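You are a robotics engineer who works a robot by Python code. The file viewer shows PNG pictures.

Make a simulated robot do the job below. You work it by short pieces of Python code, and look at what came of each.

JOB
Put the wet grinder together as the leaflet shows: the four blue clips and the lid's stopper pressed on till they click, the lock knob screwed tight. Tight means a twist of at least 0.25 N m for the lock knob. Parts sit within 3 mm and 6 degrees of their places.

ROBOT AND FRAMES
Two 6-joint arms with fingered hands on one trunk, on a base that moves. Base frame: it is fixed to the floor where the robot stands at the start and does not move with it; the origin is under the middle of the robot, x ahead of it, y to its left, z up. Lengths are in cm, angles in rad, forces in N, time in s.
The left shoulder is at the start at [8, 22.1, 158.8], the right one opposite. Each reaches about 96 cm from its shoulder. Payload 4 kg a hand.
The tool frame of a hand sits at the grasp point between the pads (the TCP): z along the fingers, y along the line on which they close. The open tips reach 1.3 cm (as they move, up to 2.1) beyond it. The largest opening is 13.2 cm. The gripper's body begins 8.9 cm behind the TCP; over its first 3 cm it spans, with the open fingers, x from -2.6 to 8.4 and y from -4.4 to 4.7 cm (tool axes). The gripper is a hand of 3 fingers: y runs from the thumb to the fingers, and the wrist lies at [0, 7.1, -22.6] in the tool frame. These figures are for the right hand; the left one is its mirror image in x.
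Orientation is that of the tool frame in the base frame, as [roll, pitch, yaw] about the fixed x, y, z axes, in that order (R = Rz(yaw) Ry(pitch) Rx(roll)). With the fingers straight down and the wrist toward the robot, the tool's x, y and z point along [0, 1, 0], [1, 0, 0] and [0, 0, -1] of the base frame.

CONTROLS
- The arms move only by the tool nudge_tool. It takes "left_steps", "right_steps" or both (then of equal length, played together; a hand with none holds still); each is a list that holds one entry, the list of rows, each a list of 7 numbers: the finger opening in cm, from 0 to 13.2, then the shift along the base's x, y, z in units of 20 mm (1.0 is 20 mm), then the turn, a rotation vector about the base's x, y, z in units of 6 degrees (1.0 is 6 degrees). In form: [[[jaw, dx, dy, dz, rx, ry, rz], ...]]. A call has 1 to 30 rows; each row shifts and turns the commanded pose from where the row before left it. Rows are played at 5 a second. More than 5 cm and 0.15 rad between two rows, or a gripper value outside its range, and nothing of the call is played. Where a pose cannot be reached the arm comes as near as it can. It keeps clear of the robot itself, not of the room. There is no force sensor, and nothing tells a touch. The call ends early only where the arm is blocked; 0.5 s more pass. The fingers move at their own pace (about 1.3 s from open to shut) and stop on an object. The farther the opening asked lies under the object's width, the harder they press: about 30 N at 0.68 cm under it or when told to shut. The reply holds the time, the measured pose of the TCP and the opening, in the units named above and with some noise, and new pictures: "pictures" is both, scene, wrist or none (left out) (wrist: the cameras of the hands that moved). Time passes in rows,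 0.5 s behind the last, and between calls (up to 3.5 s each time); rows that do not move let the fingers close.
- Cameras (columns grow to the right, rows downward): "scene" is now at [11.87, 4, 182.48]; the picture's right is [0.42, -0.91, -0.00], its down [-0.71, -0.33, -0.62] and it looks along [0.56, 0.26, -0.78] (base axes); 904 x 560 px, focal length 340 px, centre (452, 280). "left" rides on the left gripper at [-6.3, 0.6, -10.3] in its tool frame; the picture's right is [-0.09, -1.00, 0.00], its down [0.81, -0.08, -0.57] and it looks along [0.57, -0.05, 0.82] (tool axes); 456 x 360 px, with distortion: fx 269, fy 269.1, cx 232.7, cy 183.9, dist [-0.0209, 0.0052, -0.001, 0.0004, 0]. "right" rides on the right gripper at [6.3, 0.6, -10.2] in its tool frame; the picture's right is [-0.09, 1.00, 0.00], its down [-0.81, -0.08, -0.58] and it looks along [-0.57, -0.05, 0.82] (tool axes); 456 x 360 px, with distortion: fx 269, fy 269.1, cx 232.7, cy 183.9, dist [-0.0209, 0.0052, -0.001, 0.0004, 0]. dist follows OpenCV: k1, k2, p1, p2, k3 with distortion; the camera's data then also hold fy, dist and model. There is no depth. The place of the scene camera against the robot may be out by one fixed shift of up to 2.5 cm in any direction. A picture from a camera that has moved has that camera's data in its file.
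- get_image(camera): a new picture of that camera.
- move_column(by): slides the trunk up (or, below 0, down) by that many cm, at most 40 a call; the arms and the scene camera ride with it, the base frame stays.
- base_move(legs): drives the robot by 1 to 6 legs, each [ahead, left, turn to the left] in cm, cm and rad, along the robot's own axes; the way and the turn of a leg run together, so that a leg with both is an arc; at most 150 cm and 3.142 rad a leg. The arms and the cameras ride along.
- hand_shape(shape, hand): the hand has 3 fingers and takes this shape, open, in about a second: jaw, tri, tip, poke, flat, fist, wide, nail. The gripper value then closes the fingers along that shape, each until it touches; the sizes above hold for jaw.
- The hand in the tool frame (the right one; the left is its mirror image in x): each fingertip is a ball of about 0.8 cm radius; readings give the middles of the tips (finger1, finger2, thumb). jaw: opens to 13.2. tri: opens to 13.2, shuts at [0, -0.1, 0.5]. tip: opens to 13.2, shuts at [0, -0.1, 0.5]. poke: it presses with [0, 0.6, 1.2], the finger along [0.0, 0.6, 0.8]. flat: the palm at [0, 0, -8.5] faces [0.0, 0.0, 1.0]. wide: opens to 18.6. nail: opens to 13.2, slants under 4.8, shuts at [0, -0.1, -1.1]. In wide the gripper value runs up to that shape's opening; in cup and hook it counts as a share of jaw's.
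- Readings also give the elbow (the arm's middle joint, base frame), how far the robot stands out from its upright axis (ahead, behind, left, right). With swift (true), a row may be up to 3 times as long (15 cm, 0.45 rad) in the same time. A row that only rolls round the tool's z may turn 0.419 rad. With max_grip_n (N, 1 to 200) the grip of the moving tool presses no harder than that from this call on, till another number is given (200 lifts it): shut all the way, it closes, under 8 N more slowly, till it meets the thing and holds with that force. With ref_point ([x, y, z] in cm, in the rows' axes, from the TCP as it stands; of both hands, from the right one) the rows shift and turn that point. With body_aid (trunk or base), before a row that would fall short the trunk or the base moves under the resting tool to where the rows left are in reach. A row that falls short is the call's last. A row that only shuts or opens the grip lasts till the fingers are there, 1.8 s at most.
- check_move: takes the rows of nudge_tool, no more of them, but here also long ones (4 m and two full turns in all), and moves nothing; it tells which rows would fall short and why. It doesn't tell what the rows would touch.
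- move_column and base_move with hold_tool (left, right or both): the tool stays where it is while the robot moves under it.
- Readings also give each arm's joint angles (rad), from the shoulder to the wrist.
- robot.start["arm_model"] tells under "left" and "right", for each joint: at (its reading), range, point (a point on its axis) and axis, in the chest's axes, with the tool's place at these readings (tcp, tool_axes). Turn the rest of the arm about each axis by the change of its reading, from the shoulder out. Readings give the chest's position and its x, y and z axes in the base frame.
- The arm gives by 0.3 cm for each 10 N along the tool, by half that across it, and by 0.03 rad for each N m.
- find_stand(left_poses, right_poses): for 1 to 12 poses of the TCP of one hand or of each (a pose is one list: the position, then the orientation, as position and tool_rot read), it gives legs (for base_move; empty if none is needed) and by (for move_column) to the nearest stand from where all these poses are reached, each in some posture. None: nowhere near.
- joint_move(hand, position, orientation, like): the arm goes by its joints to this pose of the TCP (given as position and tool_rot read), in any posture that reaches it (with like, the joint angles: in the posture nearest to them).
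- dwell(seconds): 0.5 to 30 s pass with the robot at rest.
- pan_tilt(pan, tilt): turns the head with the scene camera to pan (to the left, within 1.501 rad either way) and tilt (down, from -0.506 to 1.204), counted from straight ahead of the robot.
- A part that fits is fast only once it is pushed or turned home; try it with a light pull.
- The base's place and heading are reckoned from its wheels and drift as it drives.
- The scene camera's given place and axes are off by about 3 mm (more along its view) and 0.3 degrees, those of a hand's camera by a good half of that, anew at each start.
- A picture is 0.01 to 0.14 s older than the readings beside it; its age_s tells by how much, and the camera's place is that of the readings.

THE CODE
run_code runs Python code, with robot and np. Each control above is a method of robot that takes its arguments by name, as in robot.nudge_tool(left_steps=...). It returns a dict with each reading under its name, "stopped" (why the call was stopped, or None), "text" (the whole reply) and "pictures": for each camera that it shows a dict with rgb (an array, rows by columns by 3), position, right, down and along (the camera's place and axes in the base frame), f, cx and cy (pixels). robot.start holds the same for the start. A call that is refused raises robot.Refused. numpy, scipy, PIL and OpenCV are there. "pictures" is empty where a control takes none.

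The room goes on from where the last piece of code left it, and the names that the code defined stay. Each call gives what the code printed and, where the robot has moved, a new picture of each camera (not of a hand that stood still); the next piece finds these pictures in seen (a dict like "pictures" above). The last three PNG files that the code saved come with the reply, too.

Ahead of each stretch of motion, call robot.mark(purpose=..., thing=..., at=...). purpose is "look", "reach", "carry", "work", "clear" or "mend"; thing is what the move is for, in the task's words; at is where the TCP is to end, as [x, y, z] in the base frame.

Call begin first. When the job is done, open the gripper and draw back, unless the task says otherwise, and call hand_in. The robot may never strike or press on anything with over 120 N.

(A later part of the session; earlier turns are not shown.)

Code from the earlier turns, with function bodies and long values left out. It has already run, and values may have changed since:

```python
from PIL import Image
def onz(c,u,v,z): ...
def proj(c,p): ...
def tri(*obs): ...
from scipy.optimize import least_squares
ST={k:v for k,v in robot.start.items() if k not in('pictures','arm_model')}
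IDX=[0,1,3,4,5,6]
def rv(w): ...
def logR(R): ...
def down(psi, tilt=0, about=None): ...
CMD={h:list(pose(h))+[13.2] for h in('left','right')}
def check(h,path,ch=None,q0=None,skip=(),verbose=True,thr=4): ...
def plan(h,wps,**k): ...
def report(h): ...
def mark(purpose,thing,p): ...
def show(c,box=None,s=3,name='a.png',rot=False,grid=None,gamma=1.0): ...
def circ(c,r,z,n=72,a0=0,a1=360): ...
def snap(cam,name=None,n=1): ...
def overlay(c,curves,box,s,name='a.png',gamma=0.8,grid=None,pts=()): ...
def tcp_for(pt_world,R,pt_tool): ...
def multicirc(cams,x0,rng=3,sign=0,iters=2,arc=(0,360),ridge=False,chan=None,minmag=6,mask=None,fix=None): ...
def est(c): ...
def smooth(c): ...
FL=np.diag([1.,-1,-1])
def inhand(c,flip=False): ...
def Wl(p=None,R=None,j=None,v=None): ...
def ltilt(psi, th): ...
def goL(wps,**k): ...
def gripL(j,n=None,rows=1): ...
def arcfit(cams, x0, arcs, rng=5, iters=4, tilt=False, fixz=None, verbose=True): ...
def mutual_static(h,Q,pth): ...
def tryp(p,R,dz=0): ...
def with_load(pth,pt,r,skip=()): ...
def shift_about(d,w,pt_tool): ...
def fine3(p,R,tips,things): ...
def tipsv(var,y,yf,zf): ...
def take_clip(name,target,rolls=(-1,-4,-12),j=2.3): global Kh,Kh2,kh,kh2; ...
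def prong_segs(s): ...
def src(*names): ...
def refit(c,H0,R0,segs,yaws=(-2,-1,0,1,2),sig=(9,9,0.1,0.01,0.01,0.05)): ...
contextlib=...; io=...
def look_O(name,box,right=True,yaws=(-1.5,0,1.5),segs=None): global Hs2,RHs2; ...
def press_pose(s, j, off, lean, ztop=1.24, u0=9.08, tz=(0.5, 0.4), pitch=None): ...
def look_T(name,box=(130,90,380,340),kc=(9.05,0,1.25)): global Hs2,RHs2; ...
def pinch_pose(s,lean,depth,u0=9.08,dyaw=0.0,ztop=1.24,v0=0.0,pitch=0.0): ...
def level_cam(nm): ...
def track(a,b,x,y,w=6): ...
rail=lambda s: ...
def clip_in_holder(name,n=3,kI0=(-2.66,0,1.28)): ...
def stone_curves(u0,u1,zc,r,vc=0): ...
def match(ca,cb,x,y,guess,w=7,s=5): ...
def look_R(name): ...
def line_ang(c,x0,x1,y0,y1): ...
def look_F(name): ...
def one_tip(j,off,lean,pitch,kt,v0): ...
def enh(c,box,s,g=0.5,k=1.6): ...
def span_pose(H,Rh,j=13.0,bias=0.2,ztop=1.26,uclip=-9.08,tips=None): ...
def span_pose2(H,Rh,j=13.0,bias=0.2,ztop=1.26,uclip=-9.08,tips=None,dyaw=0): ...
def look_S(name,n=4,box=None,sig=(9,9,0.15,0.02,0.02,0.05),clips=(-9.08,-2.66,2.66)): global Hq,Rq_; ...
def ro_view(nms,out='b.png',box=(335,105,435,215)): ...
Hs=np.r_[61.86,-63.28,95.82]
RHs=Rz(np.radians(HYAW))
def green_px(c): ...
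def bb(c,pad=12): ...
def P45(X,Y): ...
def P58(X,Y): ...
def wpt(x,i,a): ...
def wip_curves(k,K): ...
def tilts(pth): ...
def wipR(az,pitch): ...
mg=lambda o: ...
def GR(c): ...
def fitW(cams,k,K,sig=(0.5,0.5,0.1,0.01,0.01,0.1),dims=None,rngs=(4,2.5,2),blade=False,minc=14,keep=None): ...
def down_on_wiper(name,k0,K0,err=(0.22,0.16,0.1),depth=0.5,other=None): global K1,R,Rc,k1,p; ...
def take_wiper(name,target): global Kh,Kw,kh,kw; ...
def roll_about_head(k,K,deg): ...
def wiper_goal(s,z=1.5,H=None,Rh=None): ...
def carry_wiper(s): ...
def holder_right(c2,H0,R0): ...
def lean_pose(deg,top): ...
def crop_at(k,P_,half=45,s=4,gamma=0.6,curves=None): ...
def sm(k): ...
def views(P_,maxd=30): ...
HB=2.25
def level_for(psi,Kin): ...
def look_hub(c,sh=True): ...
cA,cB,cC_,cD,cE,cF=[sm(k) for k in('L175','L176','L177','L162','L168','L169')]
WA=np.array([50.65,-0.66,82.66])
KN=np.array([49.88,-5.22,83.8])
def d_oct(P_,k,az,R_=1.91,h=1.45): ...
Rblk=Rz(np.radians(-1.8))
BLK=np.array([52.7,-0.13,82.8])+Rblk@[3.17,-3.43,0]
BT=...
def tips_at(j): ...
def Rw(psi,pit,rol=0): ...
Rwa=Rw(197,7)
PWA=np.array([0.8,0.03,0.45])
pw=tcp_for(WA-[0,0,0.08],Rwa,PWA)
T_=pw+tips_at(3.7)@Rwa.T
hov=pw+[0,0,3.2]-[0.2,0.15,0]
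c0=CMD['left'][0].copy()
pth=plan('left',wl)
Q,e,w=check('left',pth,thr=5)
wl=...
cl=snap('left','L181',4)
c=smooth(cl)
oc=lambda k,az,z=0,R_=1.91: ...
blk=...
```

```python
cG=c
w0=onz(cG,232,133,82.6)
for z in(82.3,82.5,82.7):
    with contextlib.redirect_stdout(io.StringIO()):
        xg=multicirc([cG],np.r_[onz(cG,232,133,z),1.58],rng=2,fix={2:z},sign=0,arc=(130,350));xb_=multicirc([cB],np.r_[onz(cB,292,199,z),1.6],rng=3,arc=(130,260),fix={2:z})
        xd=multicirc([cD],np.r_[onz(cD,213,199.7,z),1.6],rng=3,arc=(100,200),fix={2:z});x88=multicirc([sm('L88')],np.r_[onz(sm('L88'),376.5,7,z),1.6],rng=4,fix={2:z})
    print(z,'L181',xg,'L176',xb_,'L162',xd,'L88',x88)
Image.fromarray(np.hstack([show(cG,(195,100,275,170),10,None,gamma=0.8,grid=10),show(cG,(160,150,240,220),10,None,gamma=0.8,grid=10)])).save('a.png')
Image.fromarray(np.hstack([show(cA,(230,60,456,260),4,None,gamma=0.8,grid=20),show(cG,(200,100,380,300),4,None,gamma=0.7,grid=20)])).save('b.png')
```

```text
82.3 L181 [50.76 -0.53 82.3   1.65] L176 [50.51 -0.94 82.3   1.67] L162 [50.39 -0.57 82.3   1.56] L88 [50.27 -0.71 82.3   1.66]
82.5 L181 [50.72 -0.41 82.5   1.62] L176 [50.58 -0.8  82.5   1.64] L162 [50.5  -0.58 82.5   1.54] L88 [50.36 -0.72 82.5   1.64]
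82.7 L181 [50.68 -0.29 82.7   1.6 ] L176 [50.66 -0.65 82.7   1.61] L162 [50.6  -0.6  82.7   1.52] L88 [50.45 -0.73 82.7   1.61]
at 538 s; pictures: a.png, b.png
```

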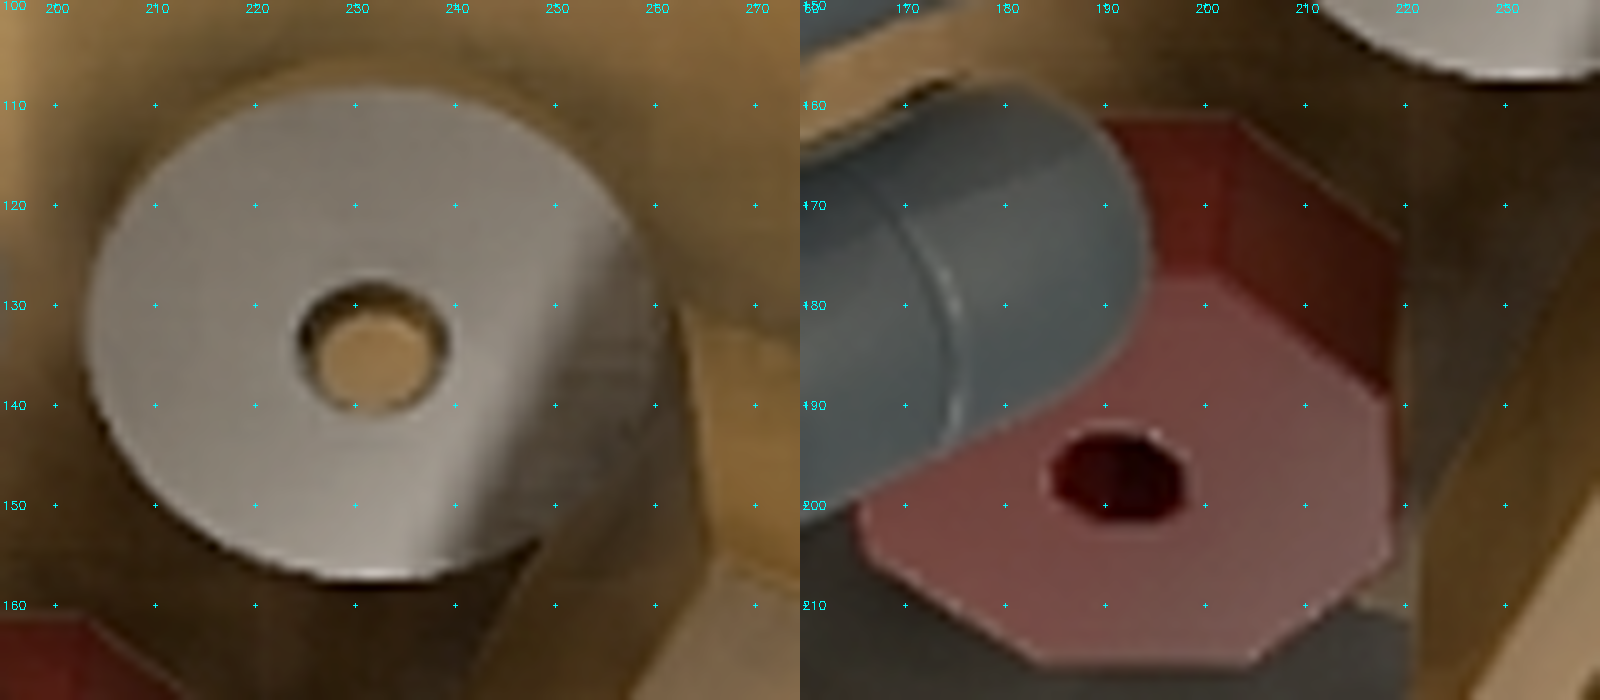

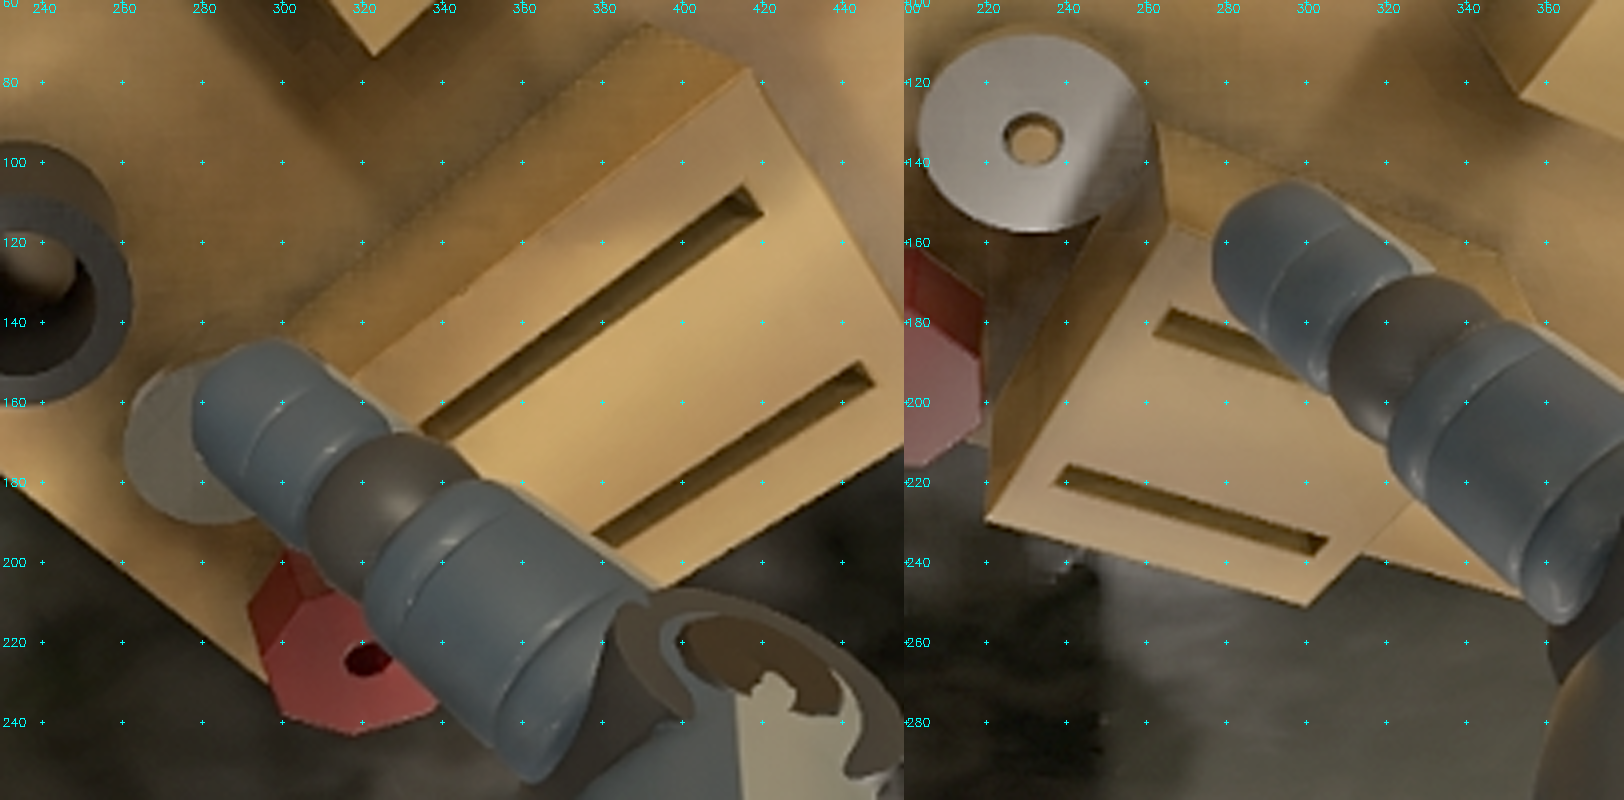

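```python
CM=dict(A=cA,B=cB,C=cC_,D=cD,E=cE,F=cF,G=cG)
TP={'wh':dict(B=(292,199),D=(213,199.7),G=(231.7,134.5)),'kh':dict(A=(321.5,224.5),B=(333.8,258),D=(278,222),E=(223,203.3),G=(191.2,197.3)),
'nlt':dict(C=(307.5,155.5),G=(265.3,155.5)),'flt':dict(A=(416,76.5),C=(413,74.5),E=(157.5,74.5),F=(146.5,71)),'flf':dict(C=(390,63),A=(392,65.5),G=(348.5,162)),'nlf':dict(G=(262.3,130.5),C=(299,138)),
'nrt':dict(G=(220.3,229.7),E=(249,176),F=(256,188.5)),'k90':dict(B=(315.3,242.7),G=(200.5,177)),'k45':dict(B=(339.5,236),G=(218,189)),'k225':dict(B=(328.5,277.3),G=(165.5,205),D=(256.3,235.5))if 0 else dict(B=(328.5,277.3),G=(165.5,205)),
'k270':dict(B=(350.3,271.5),G=(183.5,215.8)),'s1a':dict(C=(330.5,163.5),G=(265.7,176.3)),'s1b':dict(C=(335.5,169),G=(261.5,182.7)),'s2a':dict(C=(367.5,194),G=(240.3,215.2)),'s2b':dict(C=(372.7,197.7),G=(236.5,220)),'s2c':dict(C=(439,146.7),A=(444.5,149.5),G=(305.5,234)),'s2d':dict(C=(444,152.3),A=(448,155),G=(301.7,238.3))}
names=list(TP);P0=np.array([tri(*[(CM[k],*uv) for k,uv in TP[n].items()])[0] for n in names]);ck=list(CM)
def fb(x):
    Pn=x[:3*len(names)].reshape(-1,3);dc=x[3*len(names):].reshape(-1,6);r=[]
    for i,n in enumerate(names):
        for k,uv in TP[n].items():
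            j=ck.index(k);c_=CM[k];Pq=c_['position']+rv(dc[j,3:])@(Pn[i]-c_['position'])-dc[j,:3];r.append((np.array(proj(c_,Pq)).reshape(-1)-uv)/0.5)
    sg=np.array([[0.01]*3+[0.0005]*3 if k=='G' else [0.2,0.2,0.08]+[0.003]*3 for k in ck])
    return np.r_[np.concatenate(r),(dc/sg).ravel()]
s=least_squares(fb,np.r_[P0.ravel(),np.zeros(6*len(ck))],loss='soft_l1')
Pn=dict(zip(names,s.x[:3*len(names)].reshape(-1,3)));print({k:v.round(2).tolist() for k,v in Pn.items()});print(s.x[3*len(names):].reshape(-1,6)[:,:3],np.median(np.abs(s.fun)))
```

```text
{'wh': [50.7, -0.38, 82.57], 'kh': [49.83, -5.13, 83.54], 'nlt': [52.6, -0.12, 83.82], 'flt': [59.01, -0.14, 83.97], 'flf': [59.08, -0.18, 81.4], 'nlf': [52.58, -0.08, 81.4], 'nrt': [52.48, -6.89, 84.08], 'k90': [49.86, -3.28, 83.49], 'k45': [51.18, -3.81, 83.51], 'k225': [48.45, -6.54, 83.51], 'k270': [49.82, -6.98, 83.61], 's1a': [53.24, -1.41, 83.98], 's1b': [53.23, -1.93, 84.0], 's2a': [53.47, -5.64, 83.42], 's2b': [53.52, -6.42, 83.2], 's2c': [58.23, -5.08, 84.02], 's2d': [58.25, -5.6, 84.03]}
[[-0.04  0.13 -0.02]
 [ 0.06  0.25 -0.07]
 [-0.06  0.19 -0.  ]
 [ 0.08  0.25 -0.  ]
 [ 0.06  0.12  0.01]
 [ 0.14  0.1   0.01]
 [-0.   -0.    0.  ]] 0.17574817748903582
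at 538 s; pictures: none, as the robot has not moved
```

```python
WA=np.array([50.70,-0.38,82.6]);KN=np.array([49.83,-5.13,83.58]);BLK=np.array([52.6,-0.11,82.7])+Rblk@[3.2,-3.4,0]
tp_=cl['tips'];Rwa=Rw(196,6)
for x0 in(0.5,0.6,0.7):
    p_=tcp_for(WA-[0,0,0.1],Rwa,[x0,0.0,0.45]);T_=p_+tp_@Rwa.T;p_[2]+=82.38-T_[:,2].min();T_=p_+tp_@Rwa.T
    print(x0,fine3(p_,Rwa,tp_,BT),(np.linalg.norm(T_[:,:2]-WA[:2],axis=1)-2.41).round(2),T_[:,2])
pw=tcp_for(WA-[0,0,0.1],Rwa,[0.62,0.0,0.45]);pw[2]+=82.38-(pw+tp_@Rwa.T)[:,2].min()
err=np.array([0.22,0.2,0.0]);dR=rv(np.radians([-0.1,0.1,0.25]))
goL([Wl(pw-err+[0,0,2.2],dR@Rwa,None,1.2),Wl(pw-err+[0,0,0.9],dR@Rwa,None,0.8)],skip=('wipers',),minclr=0.5)
cl=snap('left','L182',4);c=smooth(cl);p,R=est(cl)
xw=arcfit([c],WA,[(1.61,0,110,360,0,None),(0.43,0,0,360,0,None)],rng=3);print('washer in tool',(xw[:3]-p)@R,'wanted',(WA-pw-[0,0,0.9])@Rwa,'err',p-CMD['left'][0])
overlay(c,[circ(xw,1.61,xw[2]),circ(xw,0.43,xw[2])],(150,80,330,260),5,'a.png',gamma=0.8,grid=20);
```

```text
0.5 {'knob': (1.14, 'f+', 0), 'block': (0.2, 'th', 0), 'peg': (1.94, 'th', 0), 'rack': (1.97, 'th', 8)} [0.77 0.29 0.5 ] [82.38 82.68 82.69]
0.6 {'knob': (1.24, 'f+', 0), 'block': (0.29, 'th', 0), 'peg': (1.84, 'th', 0), 'rack': (1.9, 'th', 8)} [0.82 0.27 0.51] [82.38 82.68 82.69]
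0.7 {'knob': (1.34, 'f+', 0), 'block': (0.39, 'th', 0), 'peg': (1.75, 'th', 0), 'rack': (1.83, 'th', 8)} [0.88 0.25 0.54] [82.38 82.68 82.69]
left rows 5 ikerr 0.00@2 margins [0.79 0.8  0.68 2.59 1.13 0.11] maxdq 0.03 qend [ 1.07 -0.34  1.81  0.27 -0.82  2.87] {'counter': (1.7, 'tip', 4), 'clips': (2.3, 'fing', 4)}
left at [50.52  0.27 83.89] err [ 0.22  0.21 -0.03] rot [ 0.05 -0.21 -0.23] jaw 3.85 t 539.6
arcfit [50.54 -0.38 82.62] tilt [-0.  0.] [61, 90] med 0.12
washer in tool [0.6  0.14 1.31] wanted [0.52 0.   1.38] err [ 0.17  0.31 -0.06]
at 540 s; pictures: scene, left, a.png
```

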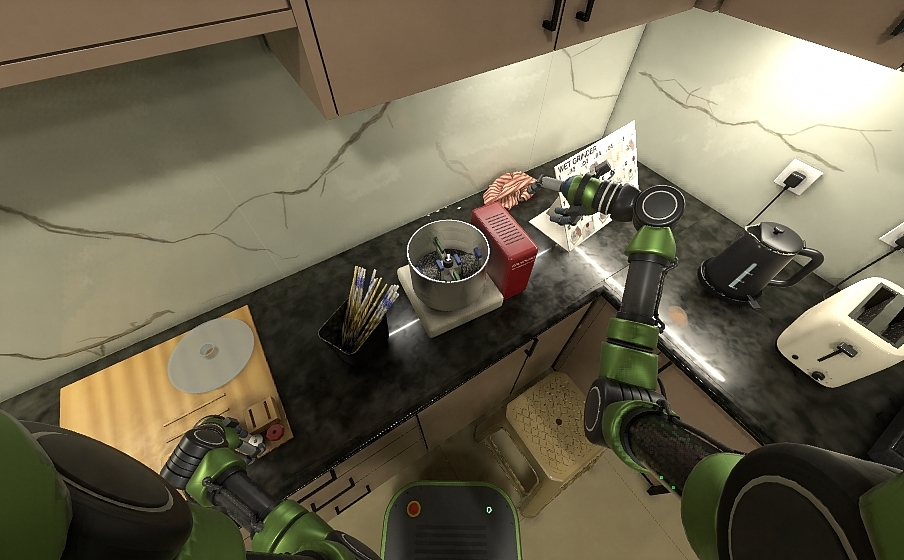

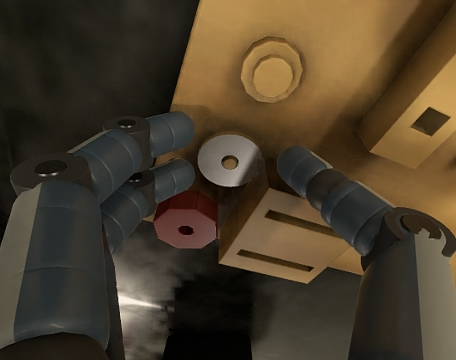

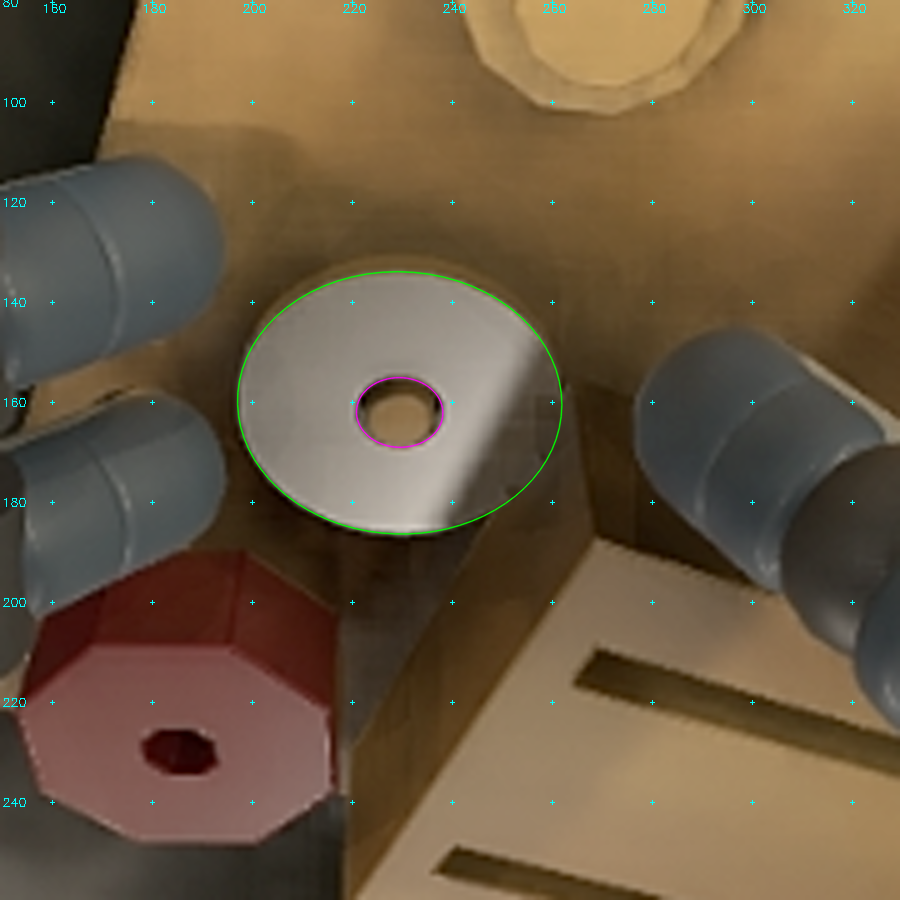

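```python
c0=CMD['left'][0].copy()+R@[0.08,0.12,0];c0[2]=CMD['left'][0][2]-0.88
goL([Wl(c0,None,None,0.5)],skip=('wipers',),minclr=0.3)
cl=snap('left','L183',4);c=smooth(cl);p,R=est(cl)
xw=arcfit([c],xw[:3],[(1.61,0,110,360,0,None),(0.43,0,0,360,0,None)],rng=3);print('washer in tool',(xw[:3]-p)@R,'err',p-CMD['left'][0],'tips',(p+cl['tips']@R.T-xw[:3]).round(2).tolist())
overlay(c,[circ(xw,1.61,xw[2]),circ(xw,0.43,xw[2])],(150,80,330,260),5,'a.png',gamma=0.8,grid=20);
```

```text
left rows 4 ikerr 0.00@0 margins [0.8  0.81 0.75 2.58 1.19 0.13] maxdq 0.01 qend [ 1.06 -0.34  1.79  0.28 -0.79  2.87] {'counter': (0.8, 'tip', 3), 'clips': (1.7, 'fing', 3)}
left at [50.37  0.15 83.19] err [0.17 0.2  0.15] rot [ 0.08 -0.07 -0.19] jaw 3.9 t 540.6
arcfit [50.61 -0.48 82.71] tilt [-0.  0.] [62, 90] med 0.12
washer in tool [ 0.69 -0.03  0.57] err [0.17 0.28 0.16] tips [[-3.07, 1.05, -0.07], [-2.42, -1.17, 0.16], [2.52, 1.46, 0.17]]
at 541 s; pictures: scene, left, a.png
```

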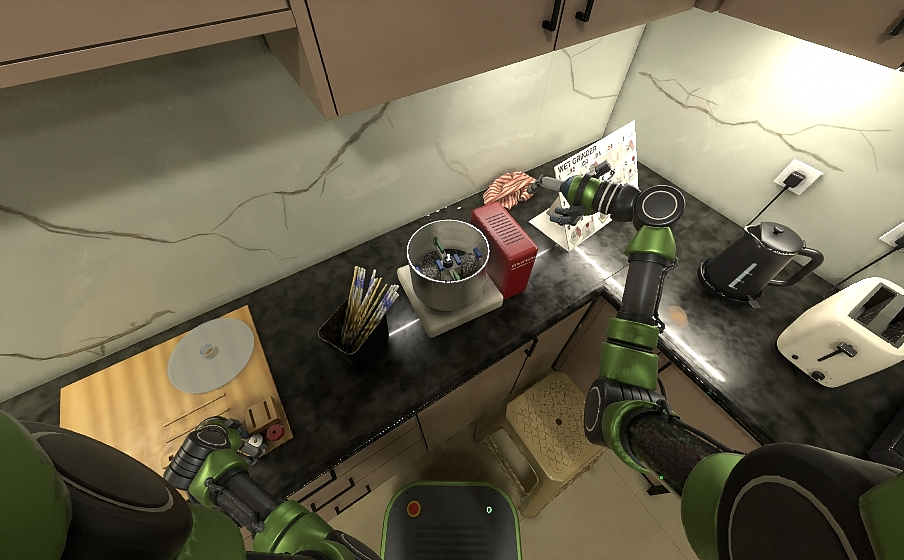

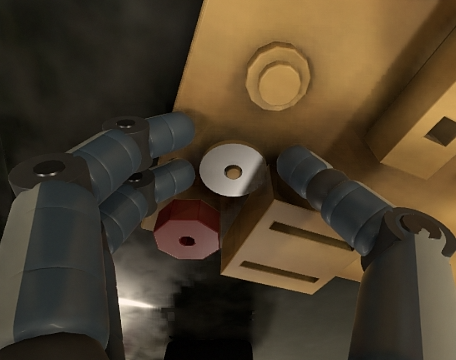

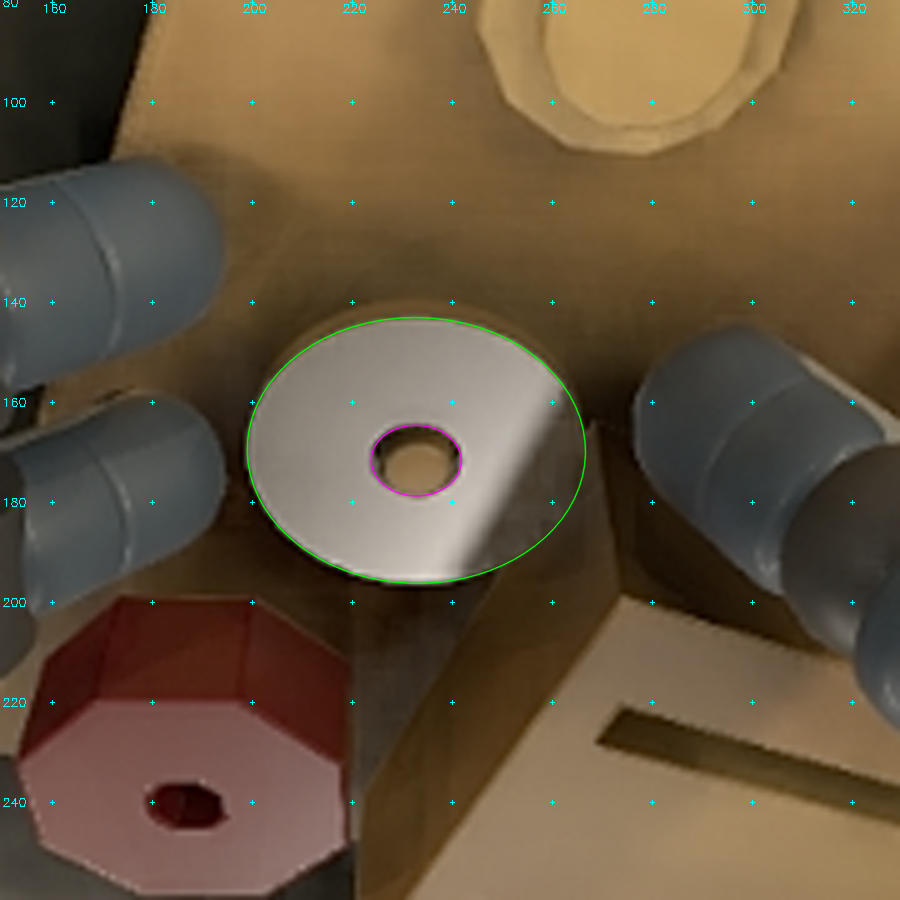

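```python
c0=CMD['left'][0].copy()-[0,0,0.2]
goL([Wl(c0,None,None,0.5)],skip=('wipers',),minclr=0.3)
cl=snap('left','L184',3);c=smooth(cl);p,R=est(cl)
xw=arcfit([c],xw[:3],[(1.61,0,110,360,0,None),(0.43,0,0,360,0,None)],rng=3);print('washer in tool',(xw[:3]-p)@R,'err',p-CMD['left'][0],'tips',(p+cl['tips']@R.T-xw[:3]).round(2).tolist())
tz=(p+cl['tips']@R.T-xw[:3])[:,2]
if tz[1:].max()<0.08:
    gripL(2.2,10)
    cl=snap('left','L185',3);c=smooth(cl);p,R=est(cl)
    xw=arcfit([c],xw[:3],[(1.61,0,110,360,0,None),(0.43,0,0,360,0,None)],rng=3,tilt=True);print('washer in tool',(xw[:3]-p)@R,'err',p-CMD['left'][0],'tips',(p+cl['tips']@R.T-xw[:3]).round(2).tolist())
overlay(c,[circ(xw,1.61,xw[2]),circ(xw,0.43,xw[2])],(150,80,330,260),5,'a.png',gamma=0.8,grid=20);
```

```text
left rows 1 ikerr 0.00@0 margins [0.8  0.82 0.79 2.58 1.22 0.15] maxdq 0.00 qend [ 1.07 -0.34  1.78  0.29 -0.79  2.86] {'counter': (0.6, 'tip', 0), 'clips': (1.6, 'fing', 0)}
left at [50.35  0.14 83.14] err [0.14 0.19 0.3 ] rot [ 0.11 -0.   -0.02] jaw 3.91 t 541.2
arcfit [50.57 -0.39 82.66] tilt [0. 0.] [62, 90] med 0.12
washer in tool [ 0.68 -0.07  0.51] err [0.1  0.35 0.26] tips [[-3.11, 1.03, -0.11], [-2.45, -1.19, 0.11], [2.49, 1.45, 0.11]]
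at 541 s; pictures: scene, a.png
```

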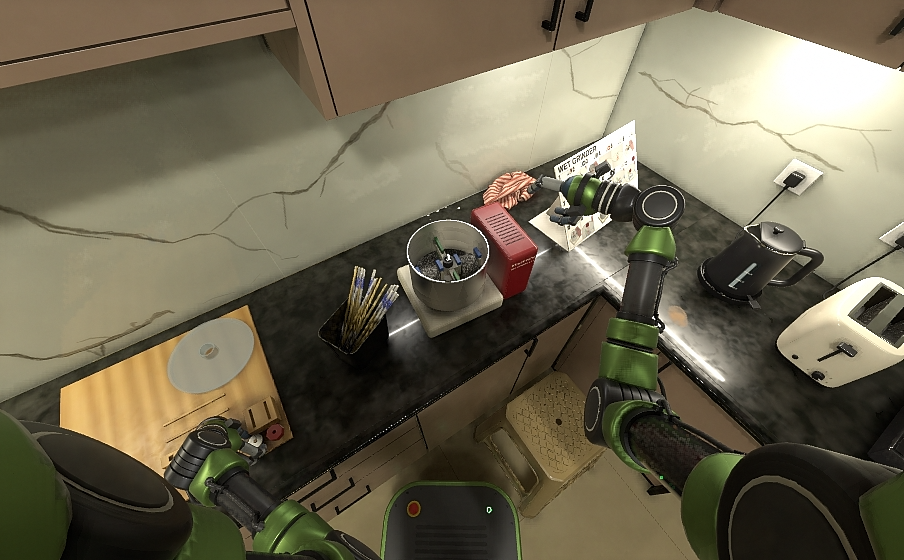

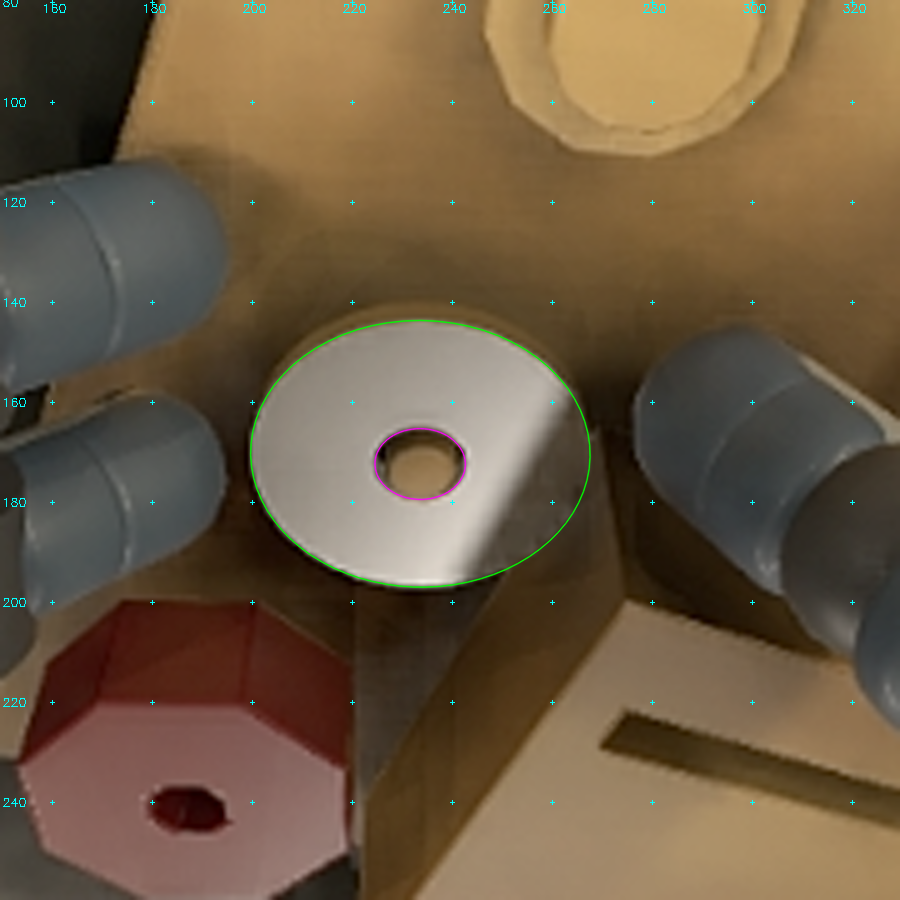

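```python
R0=CMD['left'][1];w_=R0@np.array([0,np.radians(-3),0])
pn,Rn_=shift_about(np.array([0,0,0.24]),w_,cl['tips'][0])
goL([Wl(pn,Rn_,None,0.5)],skip=('wipers',),minclr=0.3)
gripL(2.2,10)
cl=snap('left','L185',3);c=smooth(cl);p,R=est(cl)
xw=arcfit([c],xw[:3],[(1.61,0,110,360,0,None),(0.43,0,0,360,0,None)],rng=3,tilt=True);print('washer in tool',(xw[:3]-p)@R,'err',p-CMD['left'][0],'tips',(p+cl['tips']@R.T-xw[:3]).round(2).tolist())
overlay(c,[circ(xw,1.61,xw[2]),circ(xw,0.43,xw[2])],(150,80,330,260),5,'a.png',gamma=0.8,grid=20);
```

```text
left rows 1 ikerr 0.00@0 margins [0.85 0.81 0.77 2.67 1.23 0.07] maxdq 0.00 qend [ 1.02 -0.34  1.79  0.19 -0.77  2.93] {'counter': (0.8, 'tip', 0), 'clips': (1.9, 'fing', 0)}
left at [50.42  0.13 83.23] err [0.2  0.21 0.21] rot [0.31 0.29 0.03] jaw 3.86 t 542.0
grip 2.49 [[-1.15, 1.46, 0.29], [1.2, 2.04, 0.52], [0.03, -1.97, 0.32]] None t 543.3
arcfit [50.6  -0.38 82.61] tilt [ 0.03 -1.99] [54, 90] med 0.24
washer in tool [ 0.69 -0.03  0.41] err [ 0.16  0.36 -0.03] tips [[-1.94, 1.35, 0.04], [-1.84, -1.08, -0.08], [1.68, 1.17, 0.05]]
at 543 s; pictures: scene, left, a.png
```

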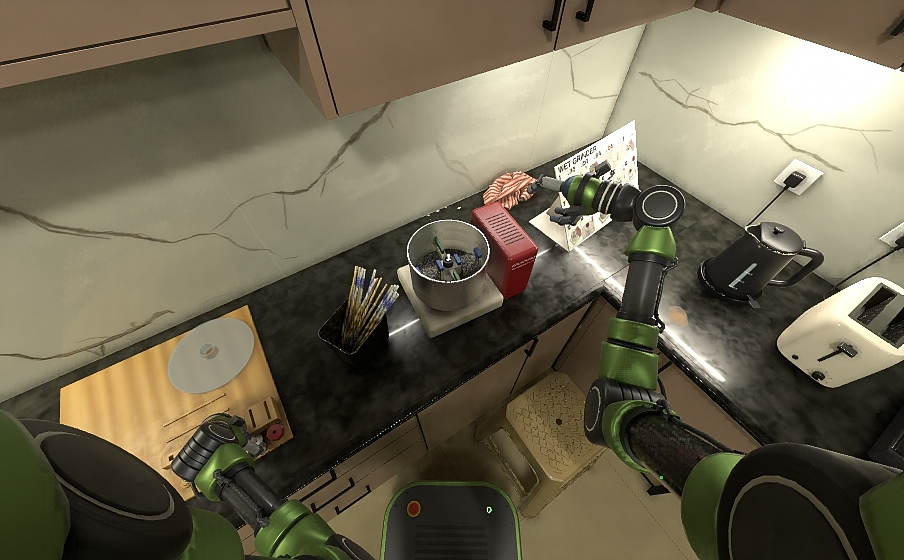

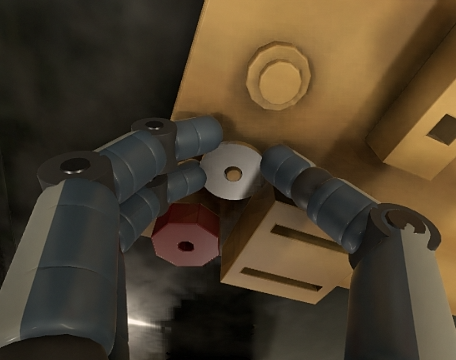

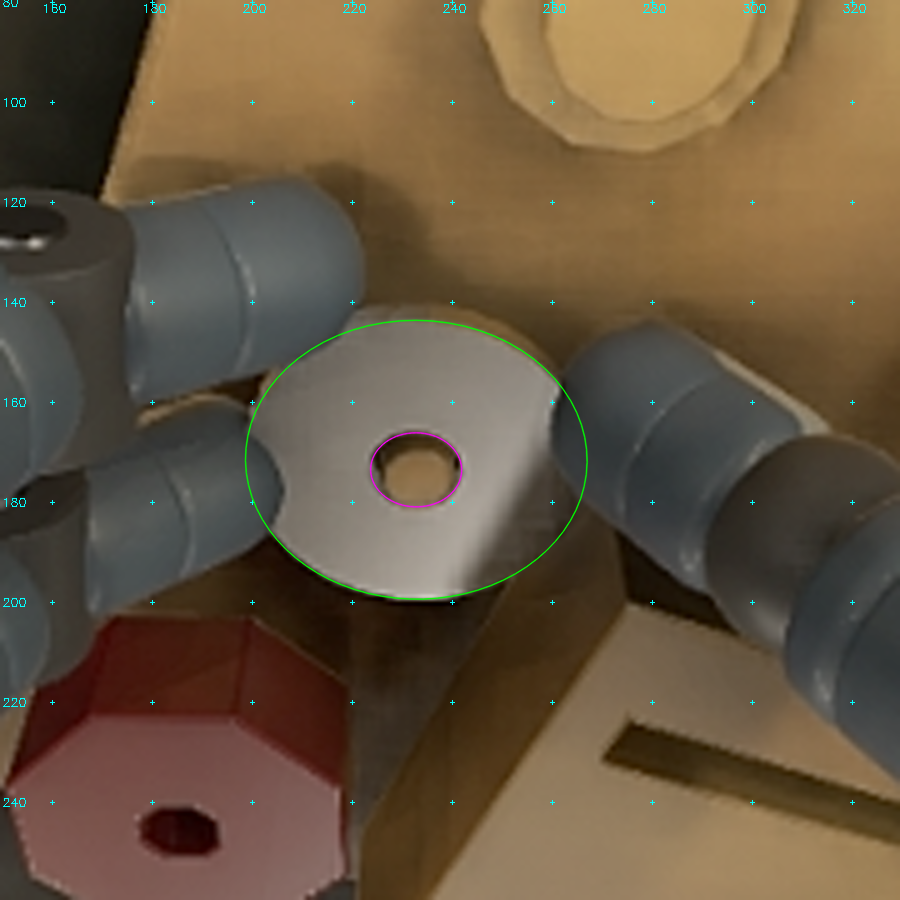

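```python
mark('carry','grey steel washer',Hs+[0,0,3.0])
c0=CMD['left'][0].copy()
goL([Wl(c0+[0,0,1.0],None,None,0.6),Wl(c0+[0,0,3.4],None,None,1.3)],skip=('wipers',),minclr=0.3)
cl=snap('left','L186',4);ci=inhand(cl,True);print(cl['tips'])
ARW=[(1.61,0,-50,45,0,None),(0.43,0,0,360,0,None),(1.61,0,145,185,0,None)]
xh=arcfit([ci],FL@np.array([0.69,-0.03,0.41]),ARW,rng=3,tilt=True);Rt=rv([xh[3],xh[4],0])
overlay(ci,[circ((0,0),1.61,0)@Rt.T+xh[:3],circ((0,0),0.43,0)@Rt.T+xh[:3]],(185,125,285,215),10,'a.png',gamma=0.8,grid=20);
```

```text
left rows 7 ikerr 0.00@5 margins [0.86 0.79 0.66 2.68 1.14 0.04] maxdq 0.03 qend [ 1.01 -0.36  1.91  0.16 -0.87  2.97] {'counter': (0.9, 'tip', 0), 'clips': (2.1, 'fing', 0)}
left at [50.42  0.05 86.41] err [ 0.2   0.13 -0.01] rot [ 0.28  0.17 -0.08] jaw 2.44 t 545.1
[[-1.15  1.46  0.29]
 [ 1.23  2.11  0.58]
 [ 0.03 -1.97  0.32]]
arcfit [ 0.63  0.01 -0.33] tilt [2.72 5.46] [23, 90, 10] med 0.11
at 545 s; pictures: scene, left, a.png
```

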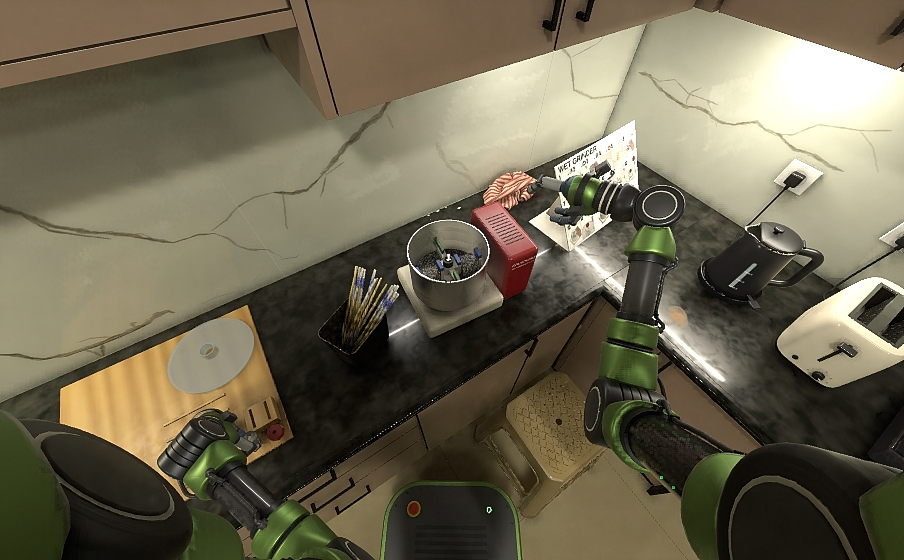

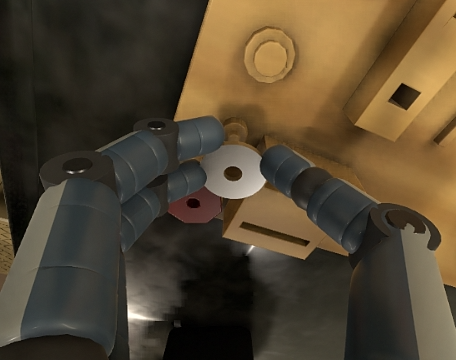

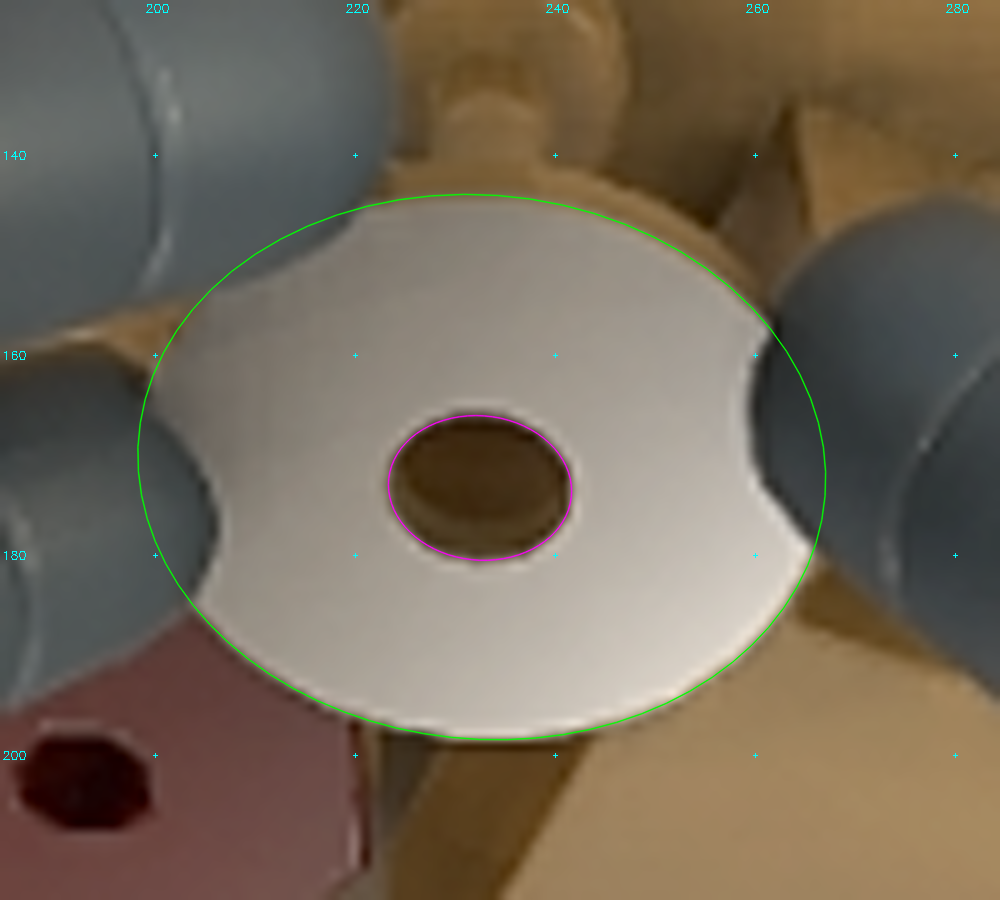

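```python
report('left');print(xh)
ka=FL@xh[:3];Ka=FL@rv([xh[3],xh[4],0])
Rg=level_for(82,Ka);SH=np.array([61.87,-63.34]);print(np.degrees(logR(down(82).T@Rg)))
hov=tcp_for(np.r_[SH,99.95+1.6],Rg,ka)-[0.22,0.15,0]
c0=CMD['left'][0].copy()
wl=[Wl(c0+[1,-3,8],Rw(180,6)),Wl((58.5,-21,108.5),ltilt(138,0)),Wl((60.5,-46,108.5),ltilt(100,0)),Wl(hov+[-0.2,2.5,4.0],Rg),Wl(hov,Rg,None,1.5)]
pth=plan('left',wl);Q,e,w=check('left',pth,thr=5);print(mutual_static('left',Q,pth),tilts(pth));with_load(pth,ka,1.7,skip=());print(Q[:,6].round(2))
```

```text
left at [50.42  0.05 86.41] err [ 0.2   0.13 -0.01] rot [ 0.28  0.17 -0.08] jaw 2.44 t 545.1
[ 0.63  0.01 -0.33  0.05  0.1 ]
[-2.72  5.46  0.  ]
left rows 26 ikerr 0.00@0 margins [0.86 0.79 0.31 2.28 0.38 0.06] maxdq 0.19 qend [-0.22  0.85  0.73  0.58 -1.25  2.19] {'counter': (4.9, 'tip', 0), 'clips': (4.5, 'tip', 0), 'wipers': (1.8, 'tip', 0), 'cup': (4.0, 'tip', 9), 'cabR': (4.5, 'wrist', 17), 'gdrum': (3.3, 'tip', 19), 'shaft': (0.8, 'tip', 25)}
(np.float64(15.0), 'palm', 'tip', 23) [3. 6. 3. 0. 0. 0. 3. 6. 6.]
load {'counter': 4.2, 'cup': 3.6, 'shaft': -0.2, 'gdrum': 2.8, 'wipers': 1.8}
[2.94 2.88 2.81 2.76 2.75 2.75 2.75 2.75 2.74 2.72 2.71 2.69 2.67 2.65 2.61 2.57 2.52 2.48 2.43 2.37 2.29 2.26 2.23 2.21 2.2  2.19]
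at 545 s; pictures: none, as the robot has not moved
```

```python
goL(wl,skip=('shaft',),minclr=1.2)
cl=snap('left','L187',4);cr=snap('right','R187',4);c=smooth(cl);c2=smooth(cr);p,R=est(cl)
ci=inhand(cl,True);xh=arcfit([ci],xh[:3],ARW,rng=3,tilt=True)
Image.fromarray(np.hstack([show(cl,(160,40,310,227),5,None,gamma=0.7,grid=20)[:900],show(cr,(175,145,255,235),10,None,gamma=0.7,grid=10)])).save('a.png')
```

```text
left rows 26 ikerr 0.00@0 margins [0.86 0.79 0.31 2.28 0.38 0.06] maxdq 0.19 qend [-0.22  0.85  0.73  0.58 -1.25  2.19] {'wipers': (1.8, 'tip', 0), 'gdrum': (3.3, 'tip', 19)}
left at [ 62.4  -63.53 101.75] err [ 0.1   0.06 -0.07] rot [-0.01 -0.07 -0.2 ] jaw 2.34 t 551.7
arcfit [ 0.78  0.16 -0.72] tilt [-0.35  2.03] [22, 77, 8] med 0.23
at 552 s; pictures: scene, left, a.png
```

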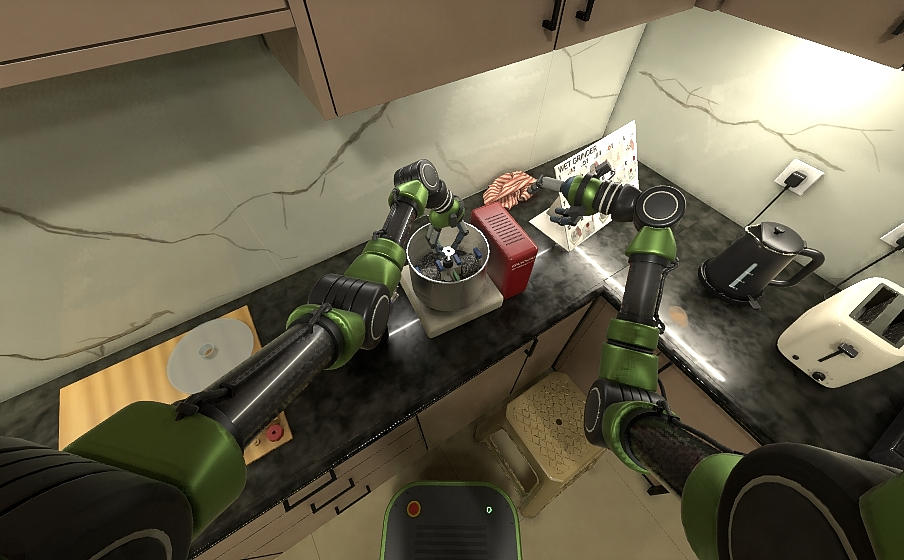

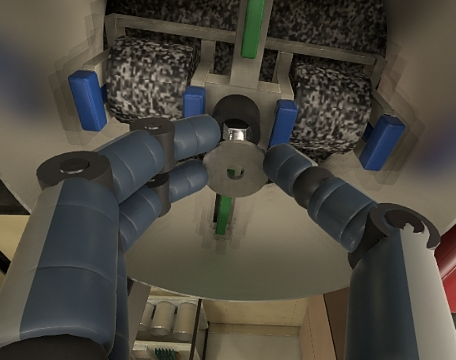

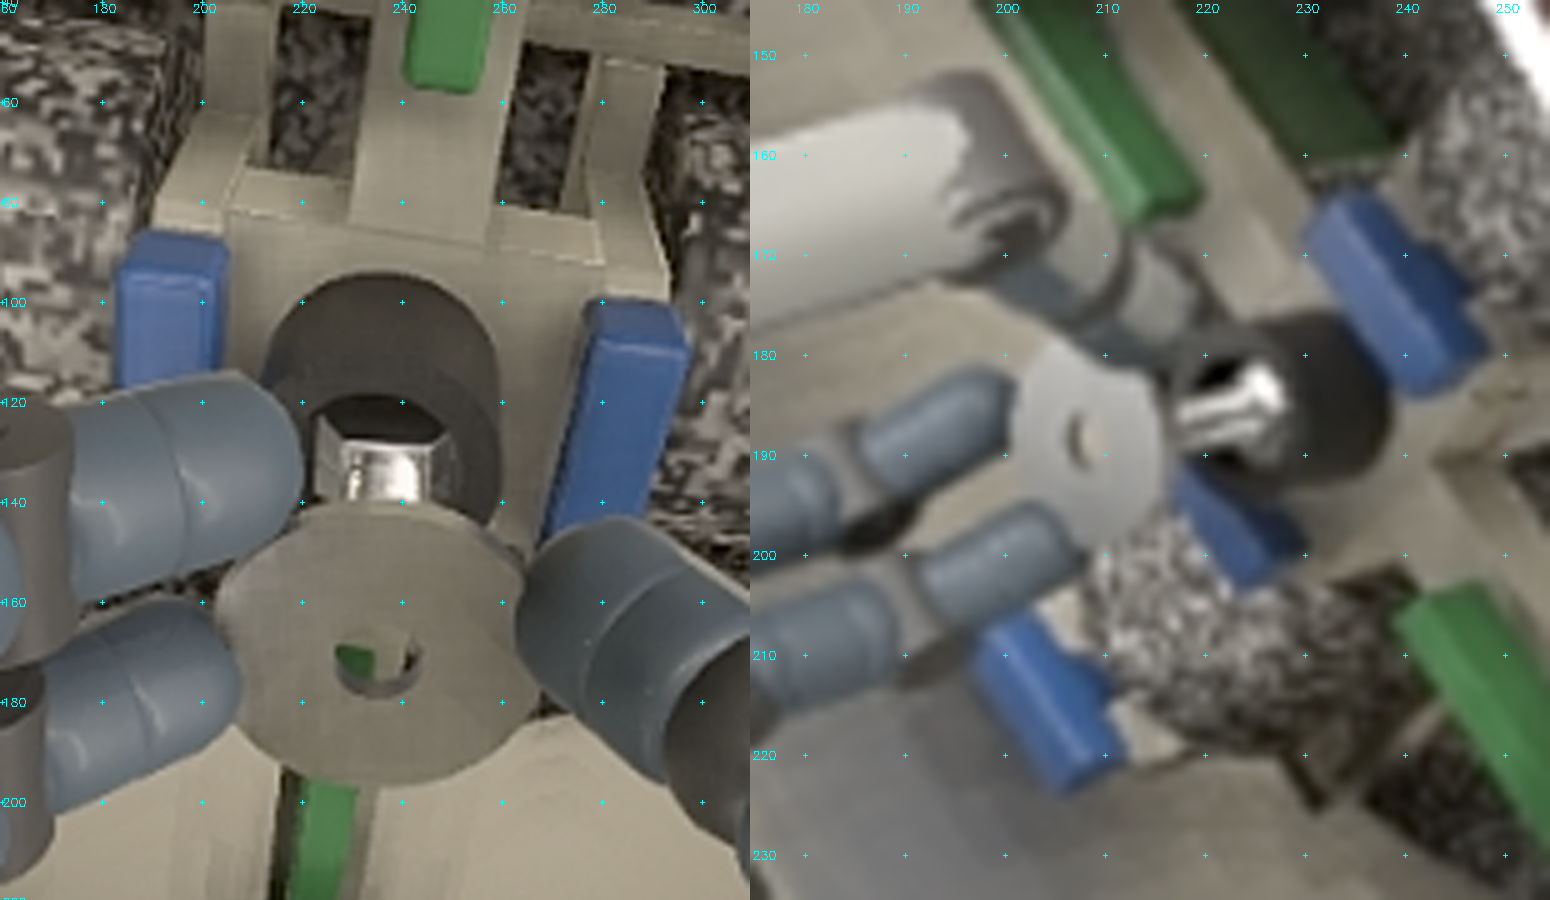

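```python
print(cl['tips'])
ARW2=[(1.61,0,-50,50,0,None),(0.43,0,-90,110,0,None),(1.61,-0.28,160,215,0,None),(1.61,0,235,265,0,None),(1.61,0,110,140,0,None)]
xh=arcfit([ci],xh[:3],ARW2,rng=2,tilt=True);Rt=rv([xh[3],xh[4],0])
ka=FL@xh[:3];Ka=FL@Rt;wt=p+R@ka;print('washer top',wt,'normal',R@Ka[:,2])
H_,R_,_,_=look_hub(c,False)
xq=arcfit([c],np.r_[61.85,-63.33,98.05],[(1.025,0,-60,40,0,None),(1.51,-HB,-70,50,0,None),(1.51,0,-110,-80,0,None)],rng=3,fixz=98.05)
Hr,Rr,hr=holder_right(c2,Hs,RHs)
xr=arcfit([c2],wt+(Hr-H_)*[1,1,0],[(1.61,0,0,360,0,None)],rng=2,fixz=wt[2])
xq2=arcfit([c2],np.r_[Hr[:2],98.05],[(1.51,-HB,170,330,0,None)],rng=2,fixz=98.05)
print('left: washer-hub',wt-H_,'washer-bush',wt-xq[:3],' right: washer-hub',xr[:3]-Hr,'washer-bush',xr[:3]-xq2[:3])
ax=np.array([[0,0,-2],[0,0,4.]])
Image.fromarray(np.hstack([overlay(c,[circ((0,0),1.61,0)@(R@Ka).T+wt,circ((0,0),0.43,0)@(R@Ka).T+wt,circ(xq,1.025,98.05),circ(xq,1.51,95.8),circ(xq,0.4,98.1),circ(xq,0.4,99.85)],(195,88,280,200),8,None,gamma=0.7),overlay(c2,[circ(xr,1.61,xr[2]),circ(xr,0.43,xr[2]),circ(xq2,1.51,95.8),circ(xq2,1.51,98.05),ax+xq2[:3]],(193,163,249,219),16,None,gamma=0.7)])).save('a.png')
```

```text
[[-1.24  1.62  0.34]
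 [ 1.09  2.05  0.55]
 [-0.03 -2.09  0.37]]
arcfit [ 0.62  0.13 -0.46] tilt [0.76 4.24] [24, 46, 11, 7, 4] med 0.23
washer top [ 61.76 -63.5  101.33] normal [ 0.01 -0.04  1.  ]
posefit [ 61.81 -63.4   95.82] turn [0.01 0.01 0.26] n 62 med 0.18
arcfit [ 61.86 -63.26  98.05] tilt [0. 0.] [24, 30, 8] med 0.29
right holder [ 61.8  -63.28  95.82] 79.40818847824944 [[0.02, -0.08, -0.0], [0.01, -0.09, -0.0]]
arcfit [ 61.93 -63.24 101.33] tilt [-0. -0.] [83] med 0.42
arcfit [ 61.92 -63.03  98.05] tilt [-0. -0.] [40] med 0.11
left: washer-hub [-0.04 -0.1   5.52] washer-bush [-0.1  -0.24  3.28]  right: washer-hub [0.05 0.06 5.52] washer-bush [ 0.01 -0.21  3.28]
at 552 s; pictures: a.png
```

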